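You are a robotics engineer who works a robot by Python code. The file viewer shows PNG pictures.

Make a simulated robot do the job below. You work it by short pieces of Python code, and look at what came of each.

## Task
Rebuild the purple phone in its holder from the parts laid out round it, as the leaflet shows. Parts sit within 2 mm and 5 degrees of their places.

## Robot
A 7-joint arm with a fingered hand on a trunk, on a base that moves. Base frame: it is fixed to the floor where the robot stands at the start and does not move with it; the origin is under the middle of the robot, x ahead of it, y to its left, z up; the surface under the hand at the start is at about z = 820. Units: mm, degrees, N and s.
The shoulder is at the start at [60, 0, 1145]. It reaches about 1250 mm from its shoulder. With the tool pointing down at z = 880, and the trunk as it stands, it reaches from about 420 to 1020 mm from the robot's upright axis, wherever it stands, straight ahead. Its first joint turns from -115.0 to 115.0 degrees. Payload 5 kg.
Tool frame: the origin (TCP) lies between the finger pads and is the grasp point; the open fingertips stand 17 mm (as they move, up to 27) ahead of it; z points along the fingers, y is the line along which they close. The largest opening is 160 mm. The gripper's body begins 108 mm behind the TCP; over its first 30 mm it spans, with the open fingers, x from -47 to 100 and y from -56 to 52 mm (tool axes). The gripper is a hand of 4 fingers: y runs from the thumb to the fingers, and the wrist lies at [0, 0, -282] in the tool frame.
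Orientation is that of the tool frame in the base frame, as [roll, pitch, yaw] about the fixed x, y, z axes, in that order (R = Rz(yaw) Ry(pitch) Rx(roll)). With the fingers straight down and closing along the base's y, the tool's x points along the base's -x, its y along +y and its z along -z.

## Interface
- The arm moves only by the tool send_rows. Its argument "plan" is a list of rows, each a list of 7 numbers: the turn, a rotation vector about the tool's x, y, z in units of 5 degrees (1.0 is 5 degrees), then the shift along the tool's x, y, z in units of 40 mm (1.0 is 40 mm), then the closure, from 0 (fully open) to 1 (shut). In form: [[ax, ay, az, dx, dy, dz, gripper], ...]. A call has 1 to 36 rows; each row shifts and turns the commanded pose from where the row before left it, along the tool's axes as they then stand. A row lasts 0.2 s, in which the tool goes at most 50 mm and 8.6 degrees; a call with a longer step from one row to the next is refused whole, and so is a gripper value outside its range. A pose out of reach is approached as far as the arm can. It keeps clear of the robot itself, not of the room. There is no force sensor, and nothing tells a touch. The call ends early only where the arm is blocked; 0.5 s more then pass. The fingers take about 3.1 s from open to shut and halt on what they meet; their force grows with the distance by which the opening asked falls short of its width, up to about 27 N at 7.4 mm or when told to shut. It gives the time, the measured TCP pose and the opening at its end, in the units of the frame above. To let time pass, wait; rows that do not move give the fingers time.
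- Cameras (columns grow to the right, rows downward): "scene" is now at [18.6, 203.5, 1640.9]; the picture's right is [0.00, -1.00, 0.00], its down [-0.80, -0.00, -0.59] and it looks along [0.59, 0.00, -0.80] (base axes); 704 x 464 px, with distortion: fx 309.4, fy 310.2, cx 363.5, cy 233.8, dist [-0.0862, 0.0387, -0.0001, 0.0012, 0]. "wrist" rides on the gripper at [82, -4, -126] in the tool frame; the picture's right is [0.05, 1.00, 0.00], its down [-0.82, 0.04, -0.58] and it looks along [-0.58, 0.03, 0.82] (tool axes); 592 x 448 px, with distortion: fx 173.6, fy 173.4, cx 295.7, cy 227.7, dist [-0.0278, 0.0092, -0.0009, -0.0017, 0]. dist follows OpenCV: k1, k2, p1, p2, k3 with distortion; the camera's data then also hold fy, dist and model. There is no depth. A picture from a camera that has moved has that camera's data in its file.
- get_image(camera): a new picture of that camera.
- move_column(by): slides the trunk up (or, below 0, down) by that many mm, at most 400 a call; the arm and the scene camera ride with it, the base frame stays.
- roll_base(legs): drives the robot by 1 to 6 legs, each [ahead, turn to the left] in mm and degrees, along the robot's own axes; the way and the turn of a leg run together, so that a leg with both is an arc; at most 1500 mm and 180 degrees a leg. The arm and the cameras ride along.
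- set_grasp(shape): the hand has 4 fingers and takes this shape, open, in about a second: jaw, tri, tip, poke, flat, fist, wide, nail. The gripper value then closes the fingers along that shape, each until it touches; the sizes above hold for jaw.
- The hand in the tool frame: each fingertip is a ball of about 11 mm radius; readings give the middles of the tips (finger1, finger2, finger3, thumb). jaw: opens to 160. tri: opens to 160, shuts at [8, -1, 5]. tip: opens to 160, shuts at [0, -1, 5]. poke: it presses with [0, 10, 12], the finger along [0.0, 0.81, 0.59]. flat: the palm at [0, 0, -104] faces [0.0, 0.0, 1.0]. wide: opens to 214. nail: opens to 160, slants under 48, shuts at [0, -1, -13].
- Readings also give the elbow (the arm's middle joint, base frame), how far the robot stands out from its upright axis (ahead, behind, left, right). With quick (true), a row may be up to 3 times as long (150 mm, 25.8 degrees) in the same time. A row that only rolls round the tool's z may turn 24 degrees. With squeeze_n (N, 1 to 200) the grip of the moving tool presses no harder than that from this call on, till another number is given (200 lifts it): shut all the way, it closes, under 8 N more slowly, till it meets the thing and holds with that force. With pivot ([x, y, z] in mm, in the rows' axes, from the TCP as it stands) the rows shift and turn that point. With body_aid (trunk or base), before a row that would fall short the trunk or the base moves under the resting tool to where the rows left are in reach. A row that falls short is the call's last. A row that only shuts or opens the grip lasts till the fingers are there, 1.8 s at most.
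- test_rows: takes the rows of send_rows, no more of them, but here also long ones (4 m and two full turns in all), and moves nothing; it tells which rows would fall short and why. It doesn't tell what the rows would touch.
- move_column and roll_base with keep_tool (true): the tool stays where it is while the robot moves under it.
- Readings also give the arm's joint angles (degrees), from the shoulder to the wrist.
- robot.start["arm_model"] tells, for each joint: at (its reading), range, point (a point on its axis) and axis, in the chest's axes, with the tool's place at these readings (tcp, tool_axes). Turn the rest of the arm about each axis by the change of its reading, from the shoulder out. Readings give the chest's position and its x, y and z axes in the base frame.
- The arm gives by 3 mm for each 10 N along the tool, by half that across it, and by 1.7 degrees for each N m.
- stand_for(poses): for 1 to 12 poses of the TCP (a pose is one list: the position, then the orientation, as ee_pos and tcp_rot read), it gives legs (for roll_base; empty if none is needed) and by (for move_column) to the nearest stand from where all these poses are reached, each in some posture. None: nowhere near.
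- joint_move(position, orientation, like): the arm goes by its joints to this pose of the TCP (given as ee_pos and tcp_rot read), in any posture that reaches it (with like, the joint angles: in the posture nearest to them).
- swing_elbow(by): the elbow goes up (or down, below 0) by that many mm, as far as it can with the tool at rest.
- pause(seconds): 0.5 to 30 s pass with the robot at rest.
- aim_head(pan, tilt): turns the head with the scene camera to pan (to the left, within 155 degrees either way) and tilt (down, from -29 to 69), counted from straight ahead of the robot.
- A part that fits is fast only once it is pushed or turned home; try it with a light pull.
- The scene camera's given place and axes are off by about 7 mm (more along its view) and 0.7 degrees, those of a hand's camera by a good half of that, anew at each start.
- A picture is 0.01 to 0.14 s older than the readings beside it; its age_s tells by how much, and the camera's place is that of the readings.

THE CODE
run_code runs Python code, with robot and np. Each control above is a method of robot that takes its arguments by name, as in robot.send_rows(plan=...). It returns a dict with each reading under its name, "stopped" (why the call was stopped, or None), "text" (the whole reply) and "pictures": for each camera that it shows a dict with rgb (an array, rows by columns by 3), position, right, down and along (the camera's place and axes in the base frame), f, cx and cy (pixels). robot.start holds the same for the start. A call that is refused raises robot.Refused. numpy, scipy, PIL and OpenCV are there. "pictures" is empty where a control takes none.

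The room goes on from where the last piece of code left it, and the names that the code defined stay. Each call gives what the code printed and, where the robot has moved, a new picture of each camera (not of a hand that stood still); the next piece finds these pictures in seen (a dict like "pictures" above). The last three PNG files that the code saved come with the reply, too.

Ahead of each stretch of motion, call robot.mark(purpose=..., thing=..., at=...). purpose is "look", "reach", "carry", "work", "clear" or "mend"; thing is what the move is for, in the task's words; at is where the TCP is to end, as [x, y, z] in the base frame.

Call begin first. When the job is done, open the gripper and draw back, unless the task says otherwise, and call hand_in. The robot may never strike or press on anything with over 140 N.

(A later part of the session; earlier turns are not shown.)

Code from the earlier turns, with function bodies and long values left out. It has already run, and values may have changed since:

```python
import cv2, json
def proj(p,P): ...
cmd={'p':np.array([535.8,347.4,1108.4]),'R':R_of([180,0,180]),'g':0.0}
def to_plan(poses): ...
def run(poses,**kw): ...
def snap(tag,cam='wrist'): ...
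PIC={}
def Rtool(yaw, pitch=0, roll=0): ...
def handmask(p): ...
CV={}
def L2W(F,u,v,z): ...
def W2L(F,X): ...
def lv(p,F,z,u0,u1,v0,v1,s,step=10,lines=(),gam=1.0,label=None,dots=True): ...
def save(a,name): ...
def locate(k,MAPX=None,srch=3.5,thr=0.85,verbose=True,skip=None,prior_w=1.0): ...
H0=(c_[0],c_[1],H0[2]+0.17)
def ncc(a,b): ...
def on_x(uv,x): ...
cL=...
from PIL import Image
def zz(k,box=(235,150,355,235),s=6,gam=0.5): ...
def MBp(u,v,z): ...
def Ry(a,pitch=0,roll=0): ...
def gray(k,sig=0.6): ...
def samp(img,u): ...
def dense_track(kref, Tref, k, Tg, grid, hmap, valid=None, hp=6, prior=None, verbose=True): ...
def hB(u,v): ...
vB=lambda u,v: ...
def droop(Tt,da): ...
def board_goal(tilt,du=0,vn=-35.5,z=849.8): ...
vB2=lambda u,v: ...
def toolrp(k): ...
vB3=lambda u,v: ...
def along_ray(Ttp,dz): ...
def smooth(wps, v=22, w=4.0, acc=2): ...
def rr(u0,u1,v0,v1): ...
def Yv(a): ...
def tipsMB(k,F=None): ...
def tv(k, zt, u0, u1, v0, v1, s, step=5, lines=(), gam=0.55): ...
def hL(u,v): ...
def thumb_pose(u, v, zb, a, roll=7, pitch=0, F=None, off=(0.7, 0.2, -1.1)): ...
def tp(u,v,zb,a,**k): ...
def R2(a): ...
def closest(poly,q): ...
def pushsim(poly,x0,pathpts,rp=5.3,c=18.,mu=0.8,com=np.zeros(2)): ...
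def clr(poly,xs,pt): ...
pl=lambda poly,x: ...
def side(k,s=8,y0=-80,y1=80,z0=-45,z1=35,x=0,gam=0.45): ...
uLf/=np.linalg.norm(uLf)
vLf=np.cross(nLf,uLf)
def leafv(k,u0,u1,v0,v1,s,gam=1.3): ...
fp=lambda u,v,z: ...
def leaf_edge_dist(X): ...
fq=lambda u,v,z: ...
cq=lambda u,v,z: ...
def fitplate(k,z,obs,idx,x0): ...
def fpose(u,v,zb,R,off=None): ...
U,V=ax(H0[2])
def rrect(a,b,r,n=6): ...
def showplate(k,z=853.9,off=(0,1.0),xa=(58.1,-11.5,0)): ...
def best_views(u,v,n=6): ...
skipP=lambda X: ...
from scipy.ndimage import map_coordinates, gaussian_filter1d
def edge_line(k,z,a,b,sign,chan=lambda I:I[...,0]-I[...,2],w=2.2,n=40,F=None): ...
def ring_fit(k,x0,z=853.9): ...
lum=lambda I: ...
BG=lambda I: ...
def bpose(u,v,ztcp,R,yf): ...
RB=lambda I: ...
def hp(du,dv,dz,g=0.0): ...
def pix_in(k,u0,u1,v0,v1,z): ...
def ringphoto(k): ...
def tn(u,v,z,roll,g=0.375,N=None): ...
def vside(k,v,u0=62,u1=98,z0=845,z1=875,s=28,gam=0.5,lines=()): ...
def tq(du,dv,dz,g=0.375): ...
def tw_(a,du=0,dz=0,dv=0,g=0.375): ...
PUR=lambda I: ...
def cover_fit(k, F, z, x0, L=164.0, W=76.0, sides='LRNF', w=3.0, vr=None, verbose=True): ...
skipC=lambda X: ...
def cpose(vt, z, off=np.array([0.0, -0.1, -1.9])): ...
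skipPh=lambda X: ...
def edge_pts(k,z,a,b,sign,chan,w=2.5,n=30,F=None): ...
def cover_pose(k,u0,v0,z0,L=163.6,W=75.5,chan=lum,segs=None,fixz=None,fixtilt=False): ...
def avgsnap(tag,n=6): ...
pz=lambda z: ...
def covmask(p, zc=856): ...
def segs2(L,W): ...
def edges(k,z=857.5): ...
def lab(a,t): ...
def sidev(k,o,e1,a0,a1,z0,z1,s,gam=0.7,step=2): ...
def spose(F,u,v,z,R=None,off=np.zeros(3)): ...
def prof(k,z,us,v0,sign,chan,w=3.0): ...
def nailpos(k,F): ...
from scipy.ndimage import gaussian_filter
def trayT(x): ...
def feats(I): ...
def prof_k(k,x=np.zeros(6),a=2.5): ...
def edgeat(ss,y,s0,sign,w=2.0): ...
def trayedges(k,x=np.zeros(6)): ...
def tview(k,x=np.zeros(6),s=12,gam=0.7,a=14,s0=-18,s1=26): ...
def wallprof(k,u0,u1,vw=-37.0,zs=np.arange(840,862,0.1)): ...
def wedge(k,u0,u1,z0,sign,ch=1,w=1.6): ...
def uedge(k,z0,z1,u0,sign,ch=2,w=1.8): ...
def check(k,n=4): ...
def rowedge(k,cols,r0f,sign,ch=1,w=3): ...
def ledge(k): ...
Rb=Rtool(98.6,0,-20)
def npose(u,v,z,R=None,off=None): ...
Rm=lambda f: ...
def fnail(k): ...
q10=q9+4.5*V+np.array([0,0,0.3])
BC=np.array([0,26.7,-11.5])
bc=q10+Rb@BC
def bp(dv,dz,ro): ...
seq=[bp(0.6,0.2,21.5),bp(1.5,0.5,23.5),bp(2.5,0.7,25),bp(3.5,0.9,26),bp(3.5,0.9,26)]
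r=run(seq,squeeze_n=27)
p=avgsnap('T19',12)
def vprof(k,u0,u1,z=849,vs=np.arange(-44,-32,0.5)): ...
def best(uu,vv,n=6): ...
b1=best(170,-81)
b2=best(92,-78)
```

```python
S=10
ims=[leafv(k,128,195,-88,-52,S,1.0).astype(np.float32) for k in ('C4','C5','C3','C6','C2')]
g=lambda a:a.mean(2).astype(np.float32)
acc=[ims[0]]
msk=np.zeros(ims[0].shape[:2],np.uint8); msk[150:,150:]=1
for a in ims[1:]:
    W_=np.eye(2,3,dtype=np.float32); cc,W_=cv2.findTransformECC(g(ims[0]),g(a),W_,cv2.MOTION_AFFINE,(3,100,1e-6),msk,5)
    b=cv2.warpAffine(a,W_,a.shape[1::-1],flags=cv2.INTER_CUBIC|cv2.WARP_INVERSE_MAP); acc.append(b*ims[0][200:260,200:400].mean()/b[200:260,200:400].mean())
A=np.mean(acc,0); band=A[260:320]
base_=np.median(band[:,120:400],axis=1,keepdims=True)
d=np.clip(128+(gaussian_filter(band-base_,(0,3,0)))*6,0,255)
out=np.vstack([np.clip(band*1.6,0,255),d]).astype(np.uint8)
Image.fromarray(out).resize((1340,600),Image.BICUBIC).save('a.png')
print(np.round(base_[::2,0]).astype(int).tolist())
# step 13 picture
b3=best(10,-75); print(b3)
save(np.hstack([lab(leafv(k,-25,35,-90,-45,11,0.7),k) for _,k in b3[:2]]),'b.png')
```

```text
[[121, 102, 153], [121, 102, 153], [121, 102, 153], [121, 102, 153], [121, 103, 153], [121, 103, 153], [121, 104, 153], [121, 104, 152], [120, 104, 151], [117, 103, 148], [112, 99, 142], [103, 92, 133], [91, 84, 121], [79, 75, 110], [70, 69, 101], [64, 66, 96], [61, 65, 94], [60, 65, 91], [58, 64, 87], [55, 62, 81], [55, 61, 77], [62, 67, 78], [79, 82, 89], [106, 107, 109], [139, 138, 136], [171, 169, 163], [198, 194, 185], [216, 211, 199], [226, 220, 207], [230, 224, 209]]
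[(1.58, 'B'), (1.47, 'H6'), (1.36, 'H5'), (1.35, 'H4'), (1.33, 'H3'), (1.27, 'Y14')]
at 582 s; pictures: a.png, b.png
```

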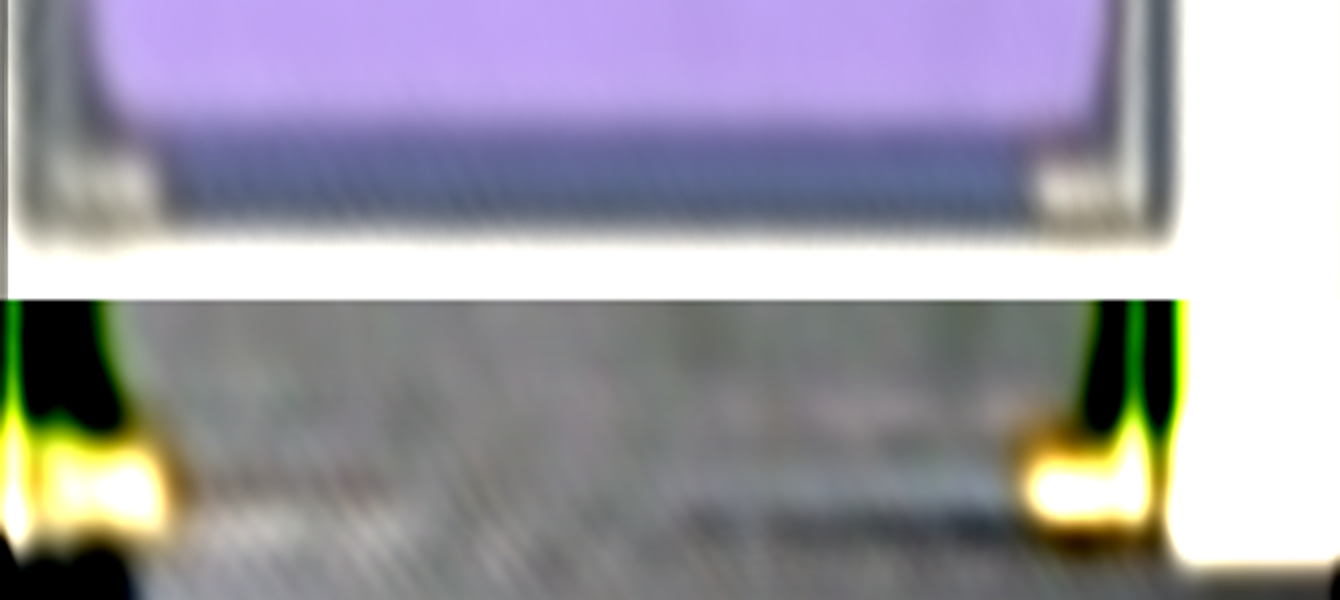

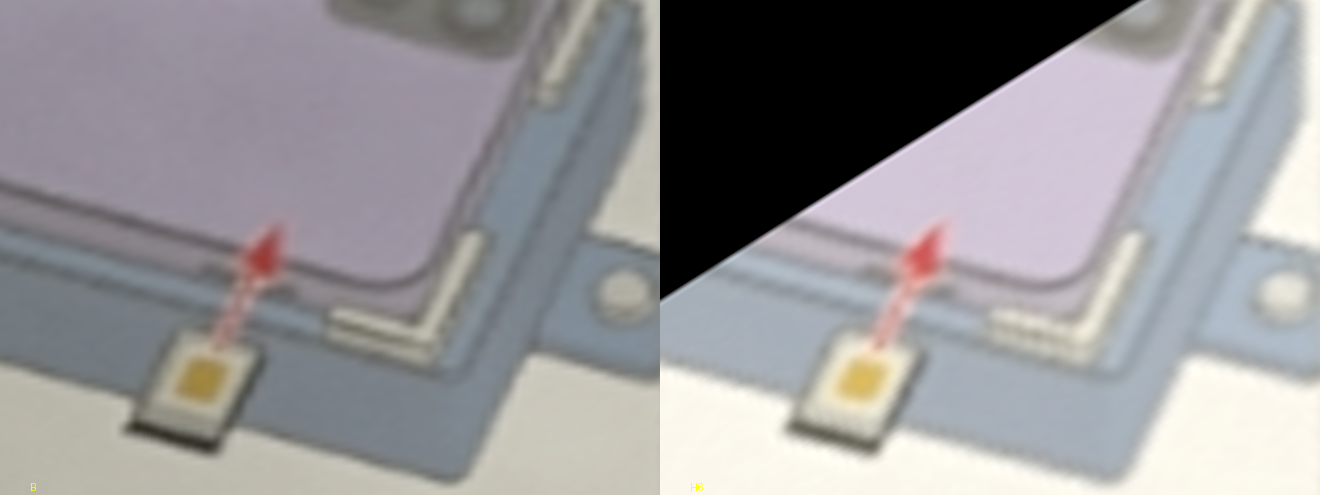

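```python
pc_,Rc2,_=bp(3.5,0.9,26)
robot.mark(purpose='work',thing='SIM tray',at=[float(x) for x in pc_])
seq=[(pc_+du*U+dv*V+np.array([0,0,dz]),Rc2,0.8125) for du,dv,dz in ((-1.0,0,-0.3),(-1.8,0,-0.8),(-1.0,0.3,-1.4),(0.5,0.6,-1.4),(1.0,0.8,-0.8),(0,1.0,-0.4))]
r=run(seq); print(r['fingertips'])
p=avgsnap('T20',10); covmask(p); Xs,us=locate('T20',skip=skipPh)
print(tipsMB('T20',H0),np.round(W2L(H0,CV['T20']['position']),1))
save(np.vstack([lv(k,H0,849,35,95,-52,-28,20,step=5,gam=0.45) for k in ('T19','T20')]),'a.png')
save(np.hstack([zz(k,(295,200,325,230),20,0.4) for k in ('T19','T20')]),'b.png')
```

```text
t 583.7 pos [523.7, 223.3, 858.1] rot [-154.3, -0.2, -81.4] err [-5.   1.1  1.5] [-0.2  0.3 -0. ] open 31.6 stopped None
[[30.2, 122.5, -13.1], [-0.2, 26.6, -10.4], [-29.4, 124.6, -15.5], [0.4, -27.8, -13.9]]
T20 n 55 med 0.15 corr [-0.12 -0.09  0.03 -0.25 -0.48 -0.32] sd [0.23 0.26 0.21] tcp [523.12 221.24 857.8 ] vs cmd [-5.62 -0.97  1.23] [-0.43  0.23  0.01]
[array([  85.7, -134.9,  816.7]), array([ 54.7, -47.5, 855.6]), array([  26.1, -138.1,  817.5]), array([ 54.9,   0. , 882.4])] [133.2 -75.2 970.8]
at 584 s; pictures: scene, wrist, a.png, b.png
```

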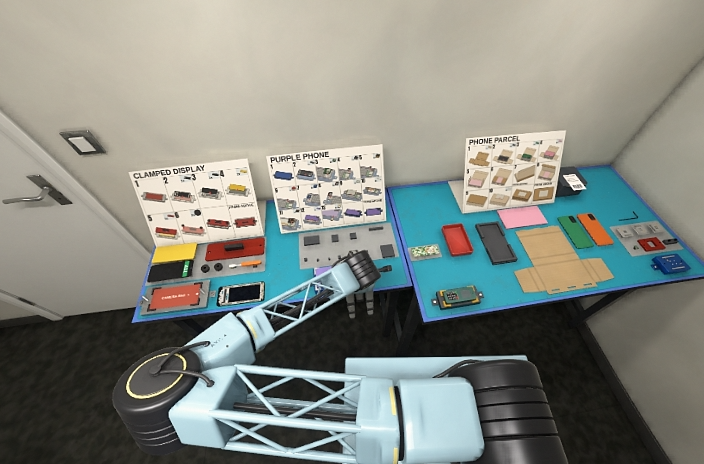

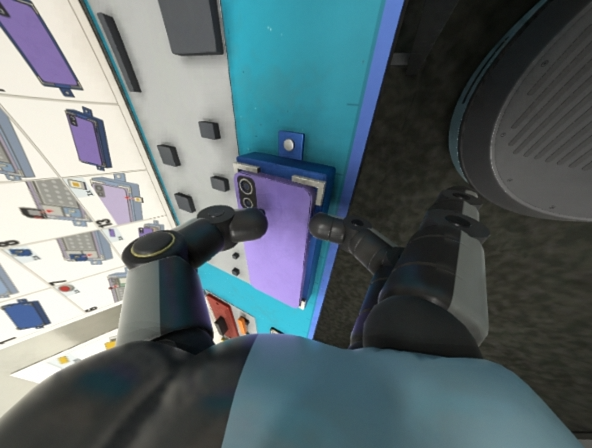

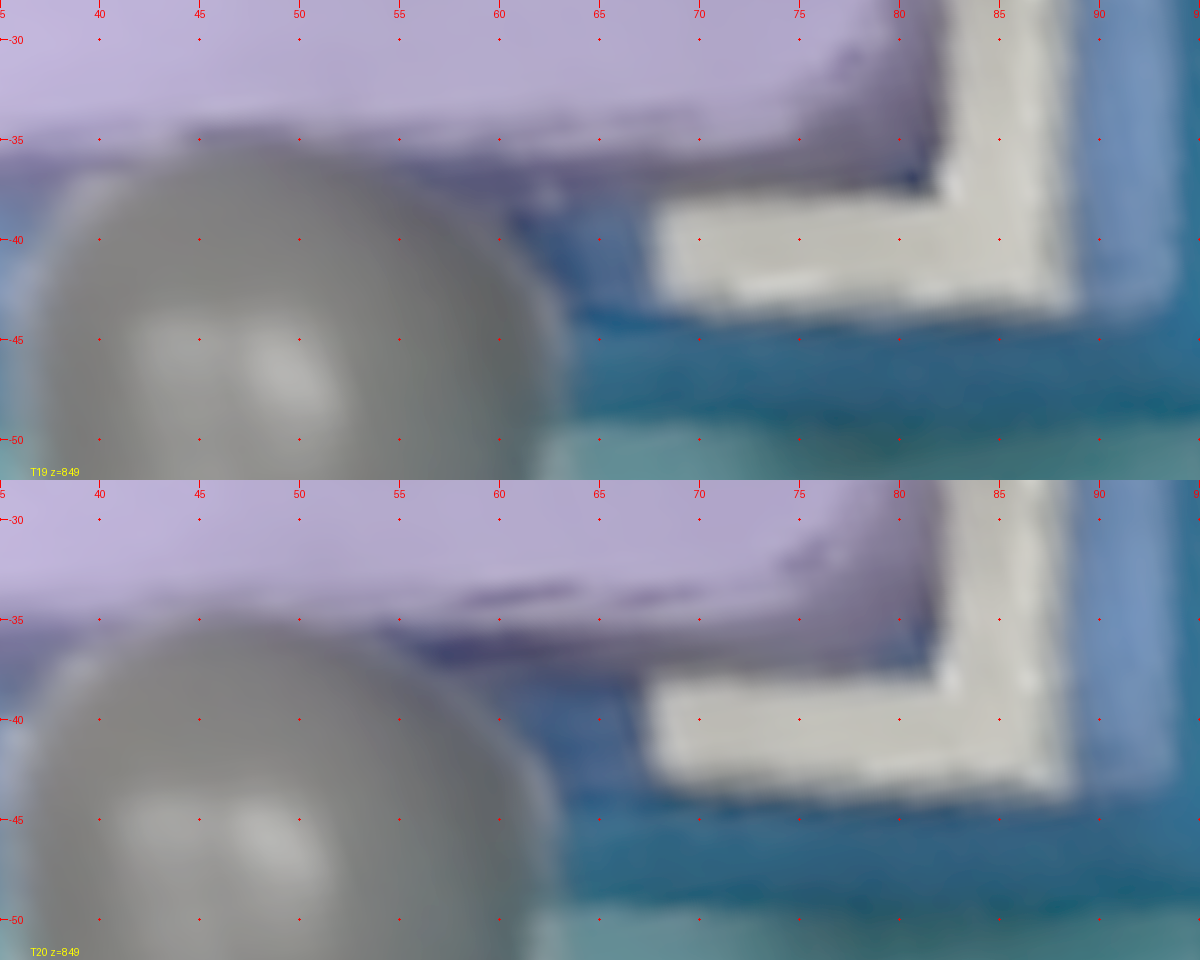

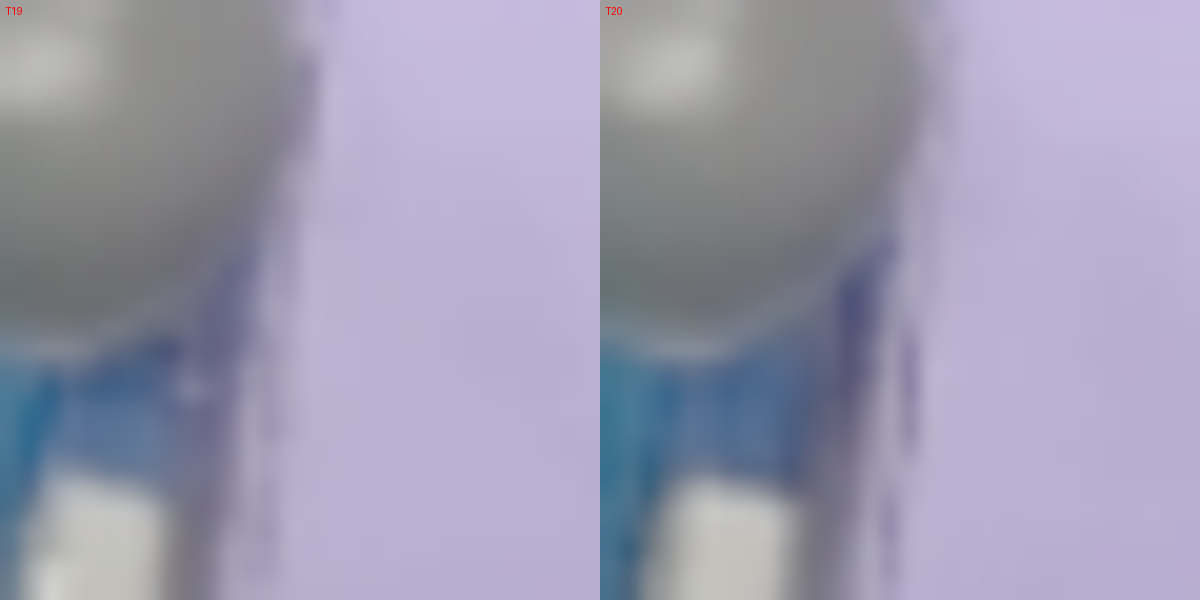

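```python
pw=cmd['p'].copy(); Rw=cmd['R']
pe=pw-24*V+np.array([0,0,10.])
robot.mark(purpose='clear',thing='SIM tray',at=[float(x) for x in pe])
wps=[(pw-7*V+np.array([0,0,0.3]),Rw,0.8125),(pw-15*V+np.array([0,0,3.]),Rtool(98.6,0,-24),0.79),(pe,Rtool(98.6,0,-21),0.72)]
P=smooth(wps,v=4.5,acc=2); print(robot.test_rows(plan=to_plan(P))['text'][:50])
r=run(P); print(r['fingertips'],r['joint angles'])
p=avgsnap('T21',12); covmask(p); Xs,us=locate('T21',skip=skipPh)
print(tipsMB('T21',H0),np.round(W2L(H0,CV['T21']['position']),1))
save(np.vstack([lv(k,H0,849,30,95,-48,-28,20,step=5,gam=0.55) for k in ('T13','T21')]),'a.png')
save(lv('T21',H0,855.3,-100,110,-55,50,6.2,gam=0.8),'b.png')
```

```text
every row is in reach
fingertips at the last pose,
t 585.9 pos [504.6, 219.3, 866.7] rot [-158.8, -0.1, -81.4] err [-0.4  0.6  0.1] [-0.1 -0.2  0. ] open 46.0 stopped None
[[30.2, 122.5, -13.1], [0.0, 31.9, -11.0], [-29.4, 124.6, -15.5], [-0.3, -34.2, -14.3]] [-91.1, 86.2, -64.2, 137.6, -52.3, -59.8, -66.2]
T21 n 53 med 0.16 corr [-0.08 -0.07  0.09 -0.22  0.59  0.48] sd [0.31 0.37 0.28] tcp [504.57 218.37 867.21] vs cmd [-0.42 -0.35  0.65] [-0.2  -0.29  0.12]
[array([  86. , -156.5,  835.1]), array([ 55.1, -71.5, 865.9]), array([  26.4, -159.7,  836.4]), array([ 54.3, -11.1, 892.9])] [133.7 -84.9 984.1]
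at 586 s; pictures: scene, wrist, a.png, b.png
```

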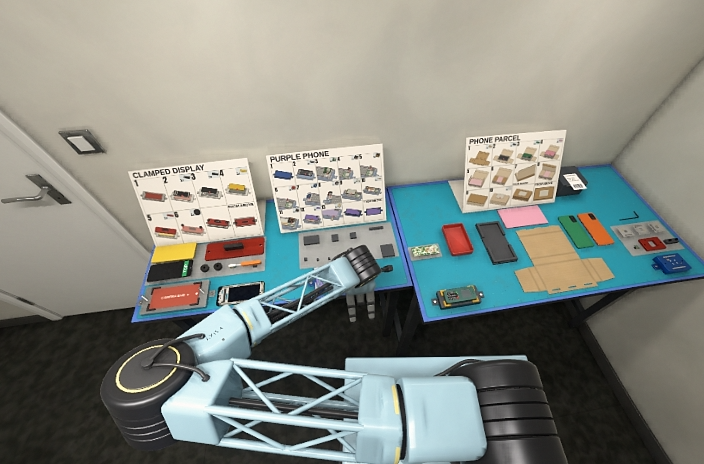

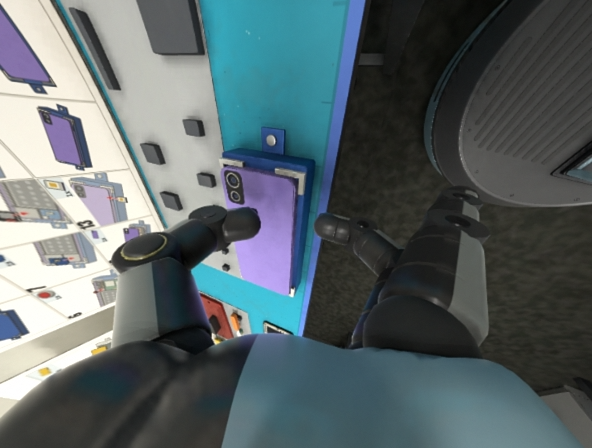

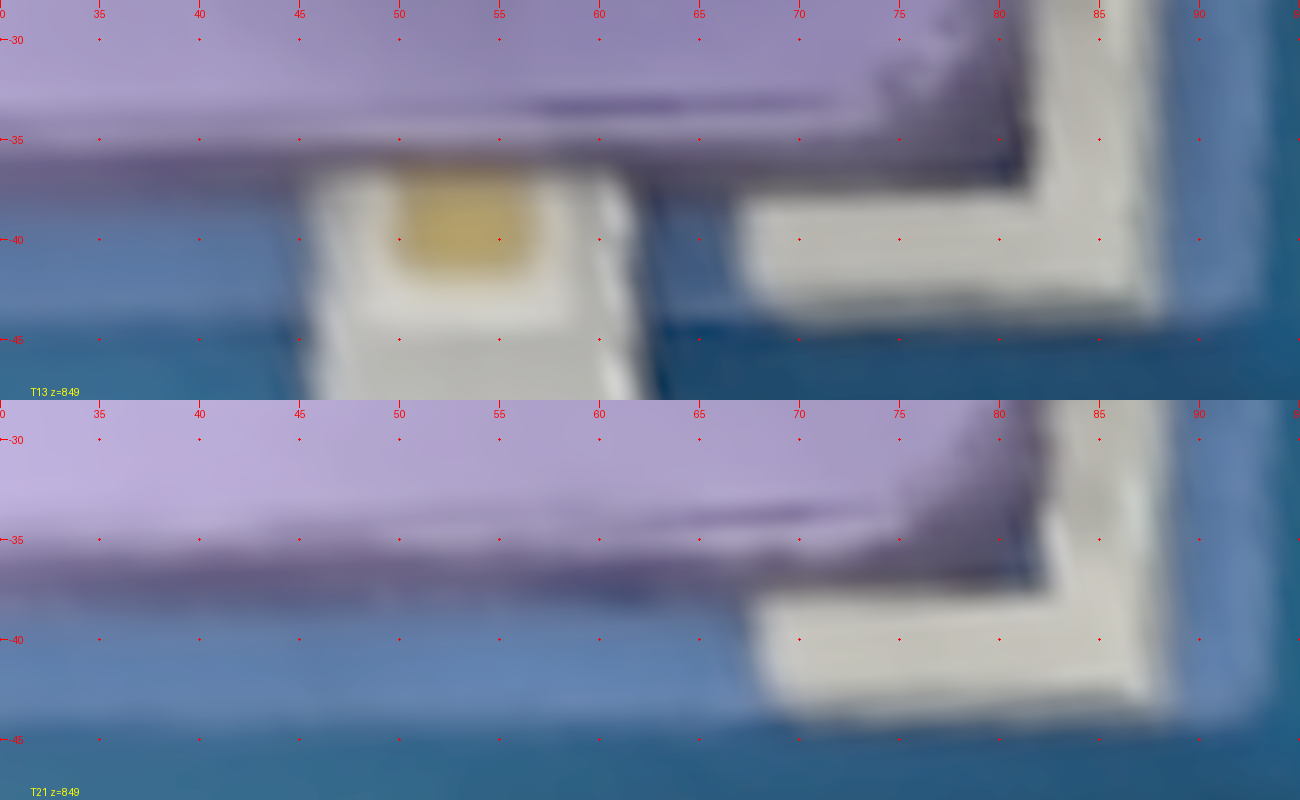

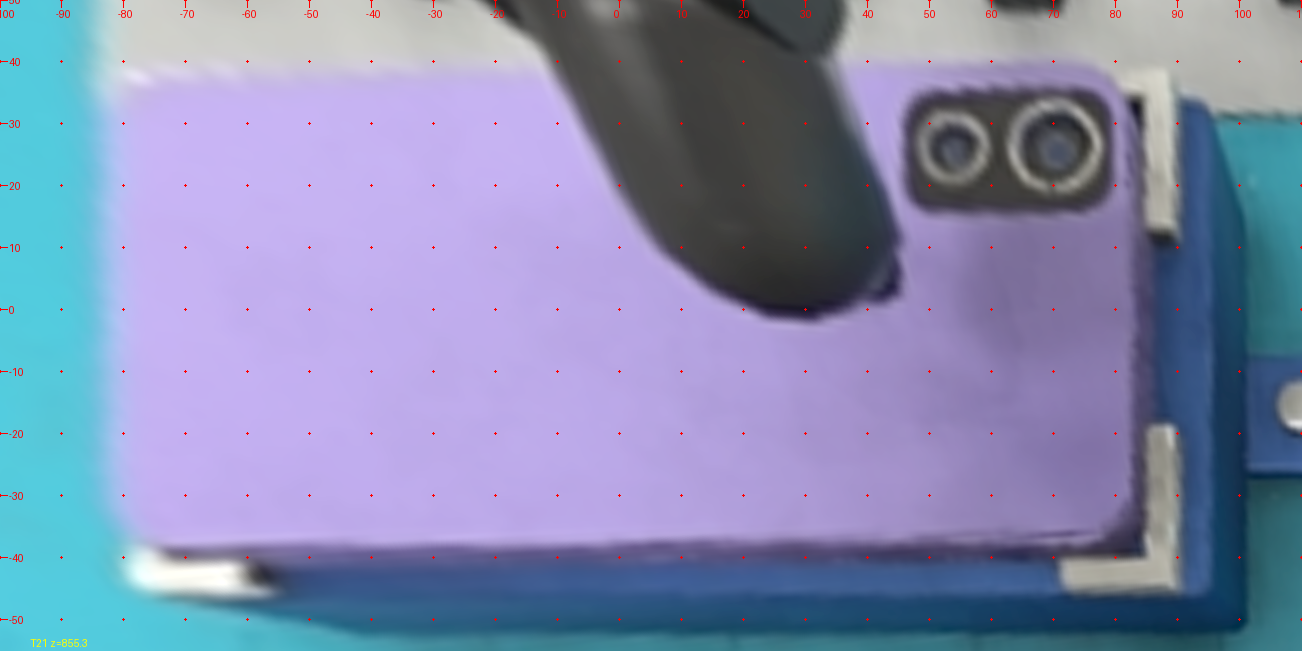

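```python
p0=cmd['p'].copy(); pf=p0+np.array([-15,-2,135.])
robot.mark(purpose='clear',thing='purple phone',at=[float(x) for x in pf])
P=smooth([(p0+np.array([-3,0,45.]),Rtool(98.6,0,-14),0.45),(pf,Rtool(98.6,0,-3),0.0)],v=14,w=3,acc=2)
print(len(P),robot.test_rows(plan=to_plan(P))['text'][:50])
r=run(P); print(r['fingertips'],r['joint angles'])
p=avgsnap('T22',6); covmask(p); Xs,us=locate('T22',skip=skipPh)
save(lv('T22',H0,855.3,-130,130,-70,60,5,gam=0.8),'a.png')
ps=snap('S71','scene'); Image.fromarray(ps['rgb']).resize((1408,928),Image.LANCZOS).save('b.png')
Image.fromarray(robot.start['pictures']['scene']['rgb']).resize((1408,928),Image.LANCZOS).save('c.png')
```

```text
14 every row is in reach
fingertips at the last pose,
t 589.1 pos [489.3, 219.8, 1002.9] rot [-176.9, 0.0, -81.5] err [-0.7  3.1  1.3] [ 0.  -0.1 -0.1] open 102.8 stopped None
[[30.2, 122.5, -13.1], [-0.2, 63.7, 6.7], [-29.4, 124.6, -15.5], [-0.4, -65.7, 4.3]] [-87.7, 71.1, -79.3, 132.6, -94.6, -67.7, -51.3]
T22 n 71 med 0.16 corr [-0.04 -0.04  0.11 -0.36 -0.56 -0.06] sd [0.34 0.38 0.3 ] tcp [ 488.9   217.02 1002.55] vs cmd [-1.1   0.31  0.98] [-0.   -0.16  0.1 ]
at 590 s; pictures: scene, wrist, a.png, b.png, c.png
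```

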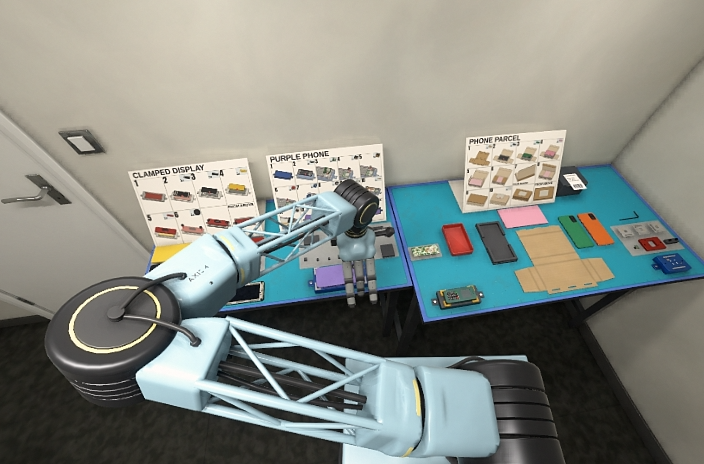

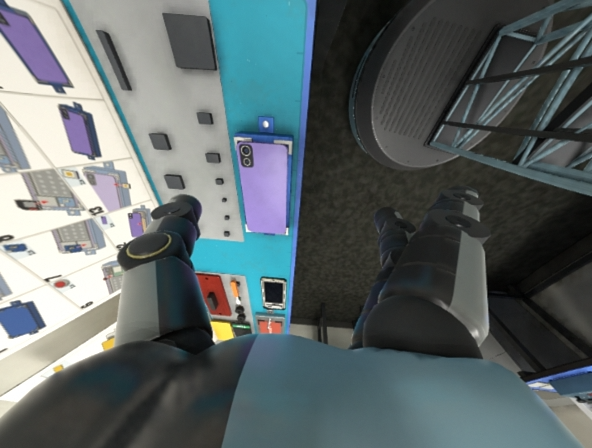

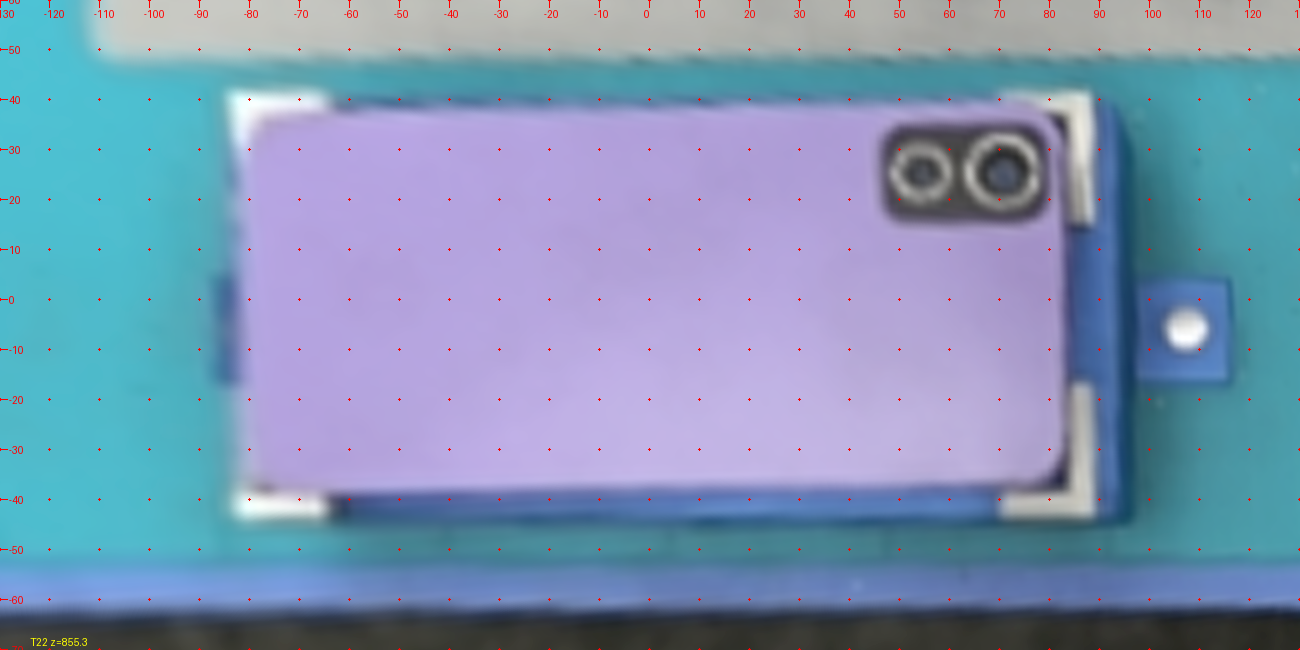

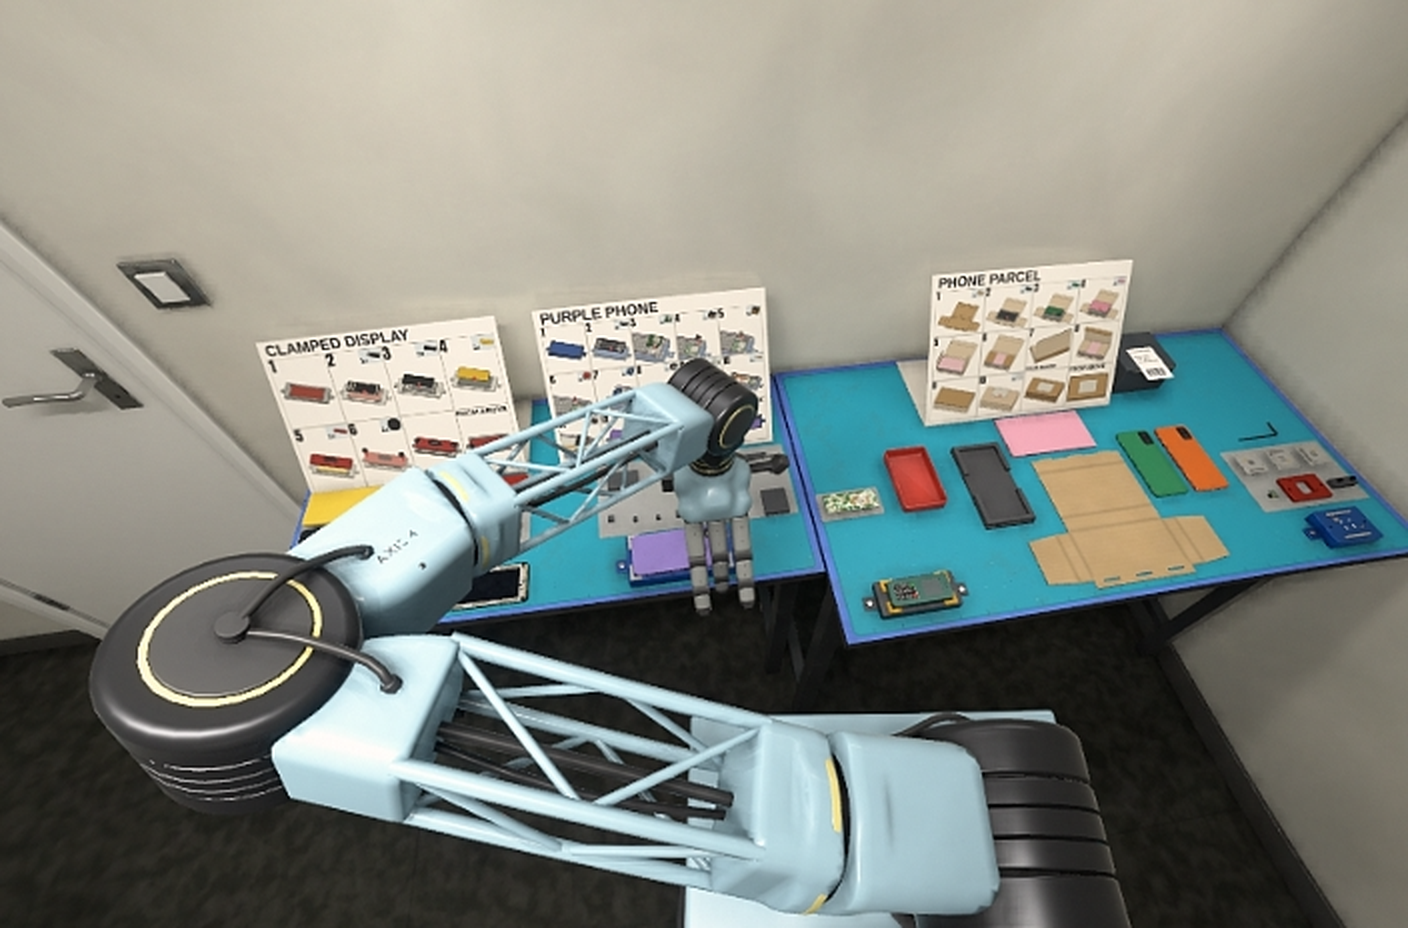

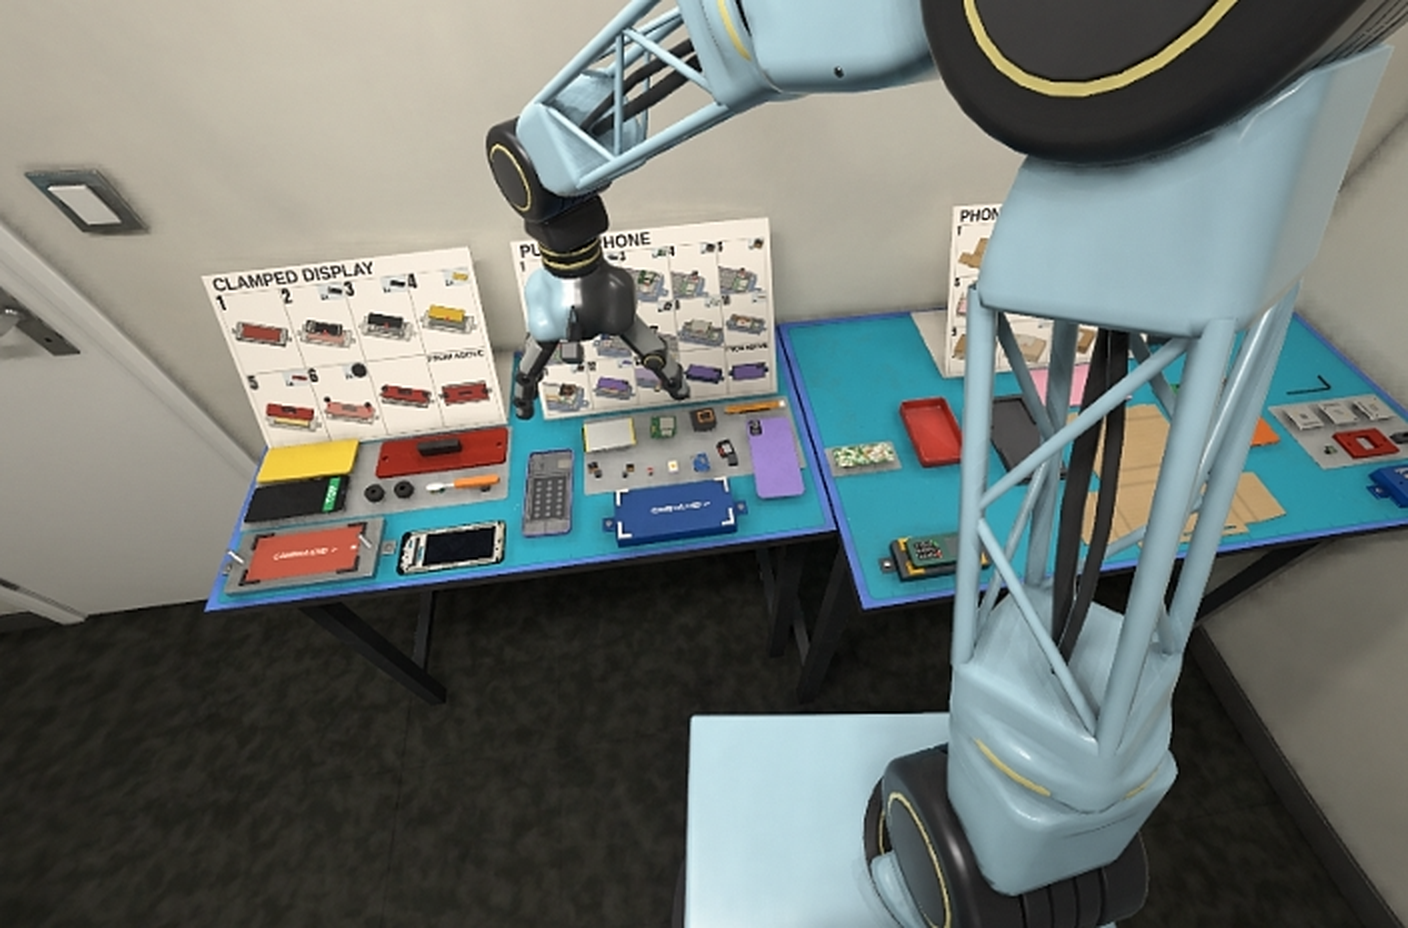

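```python
r=robot.pause(seconds=0.8); print(r['t'],r['opening'],r['ee_pos'],r['fingertips'])
```

```text
590.6 160.2 [489.0, 219.8, 1002.8] [[30.2, 122.5, -13.1], [0.2, 90.6, 5.8], [-29.4, 124.6, -15.5], [-0.5, -93.1, 3.6]]
at 591 s; pictures: scene, wrist
```

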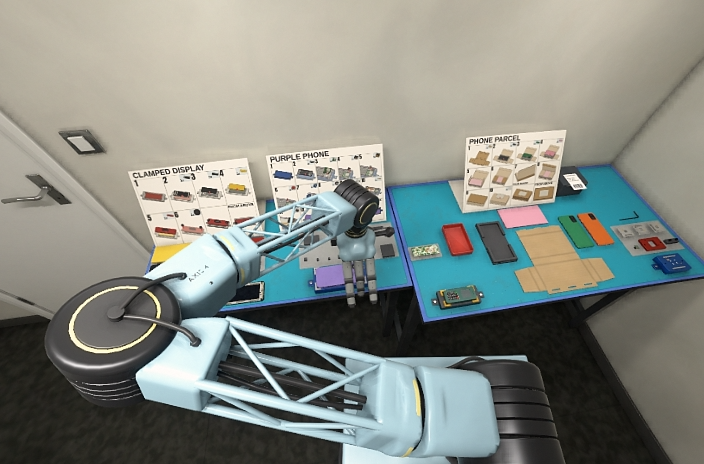

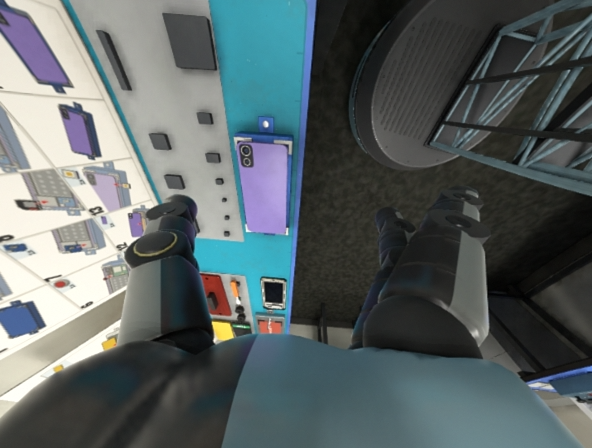

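Request:
hand_in()

```text
Handed in.
```

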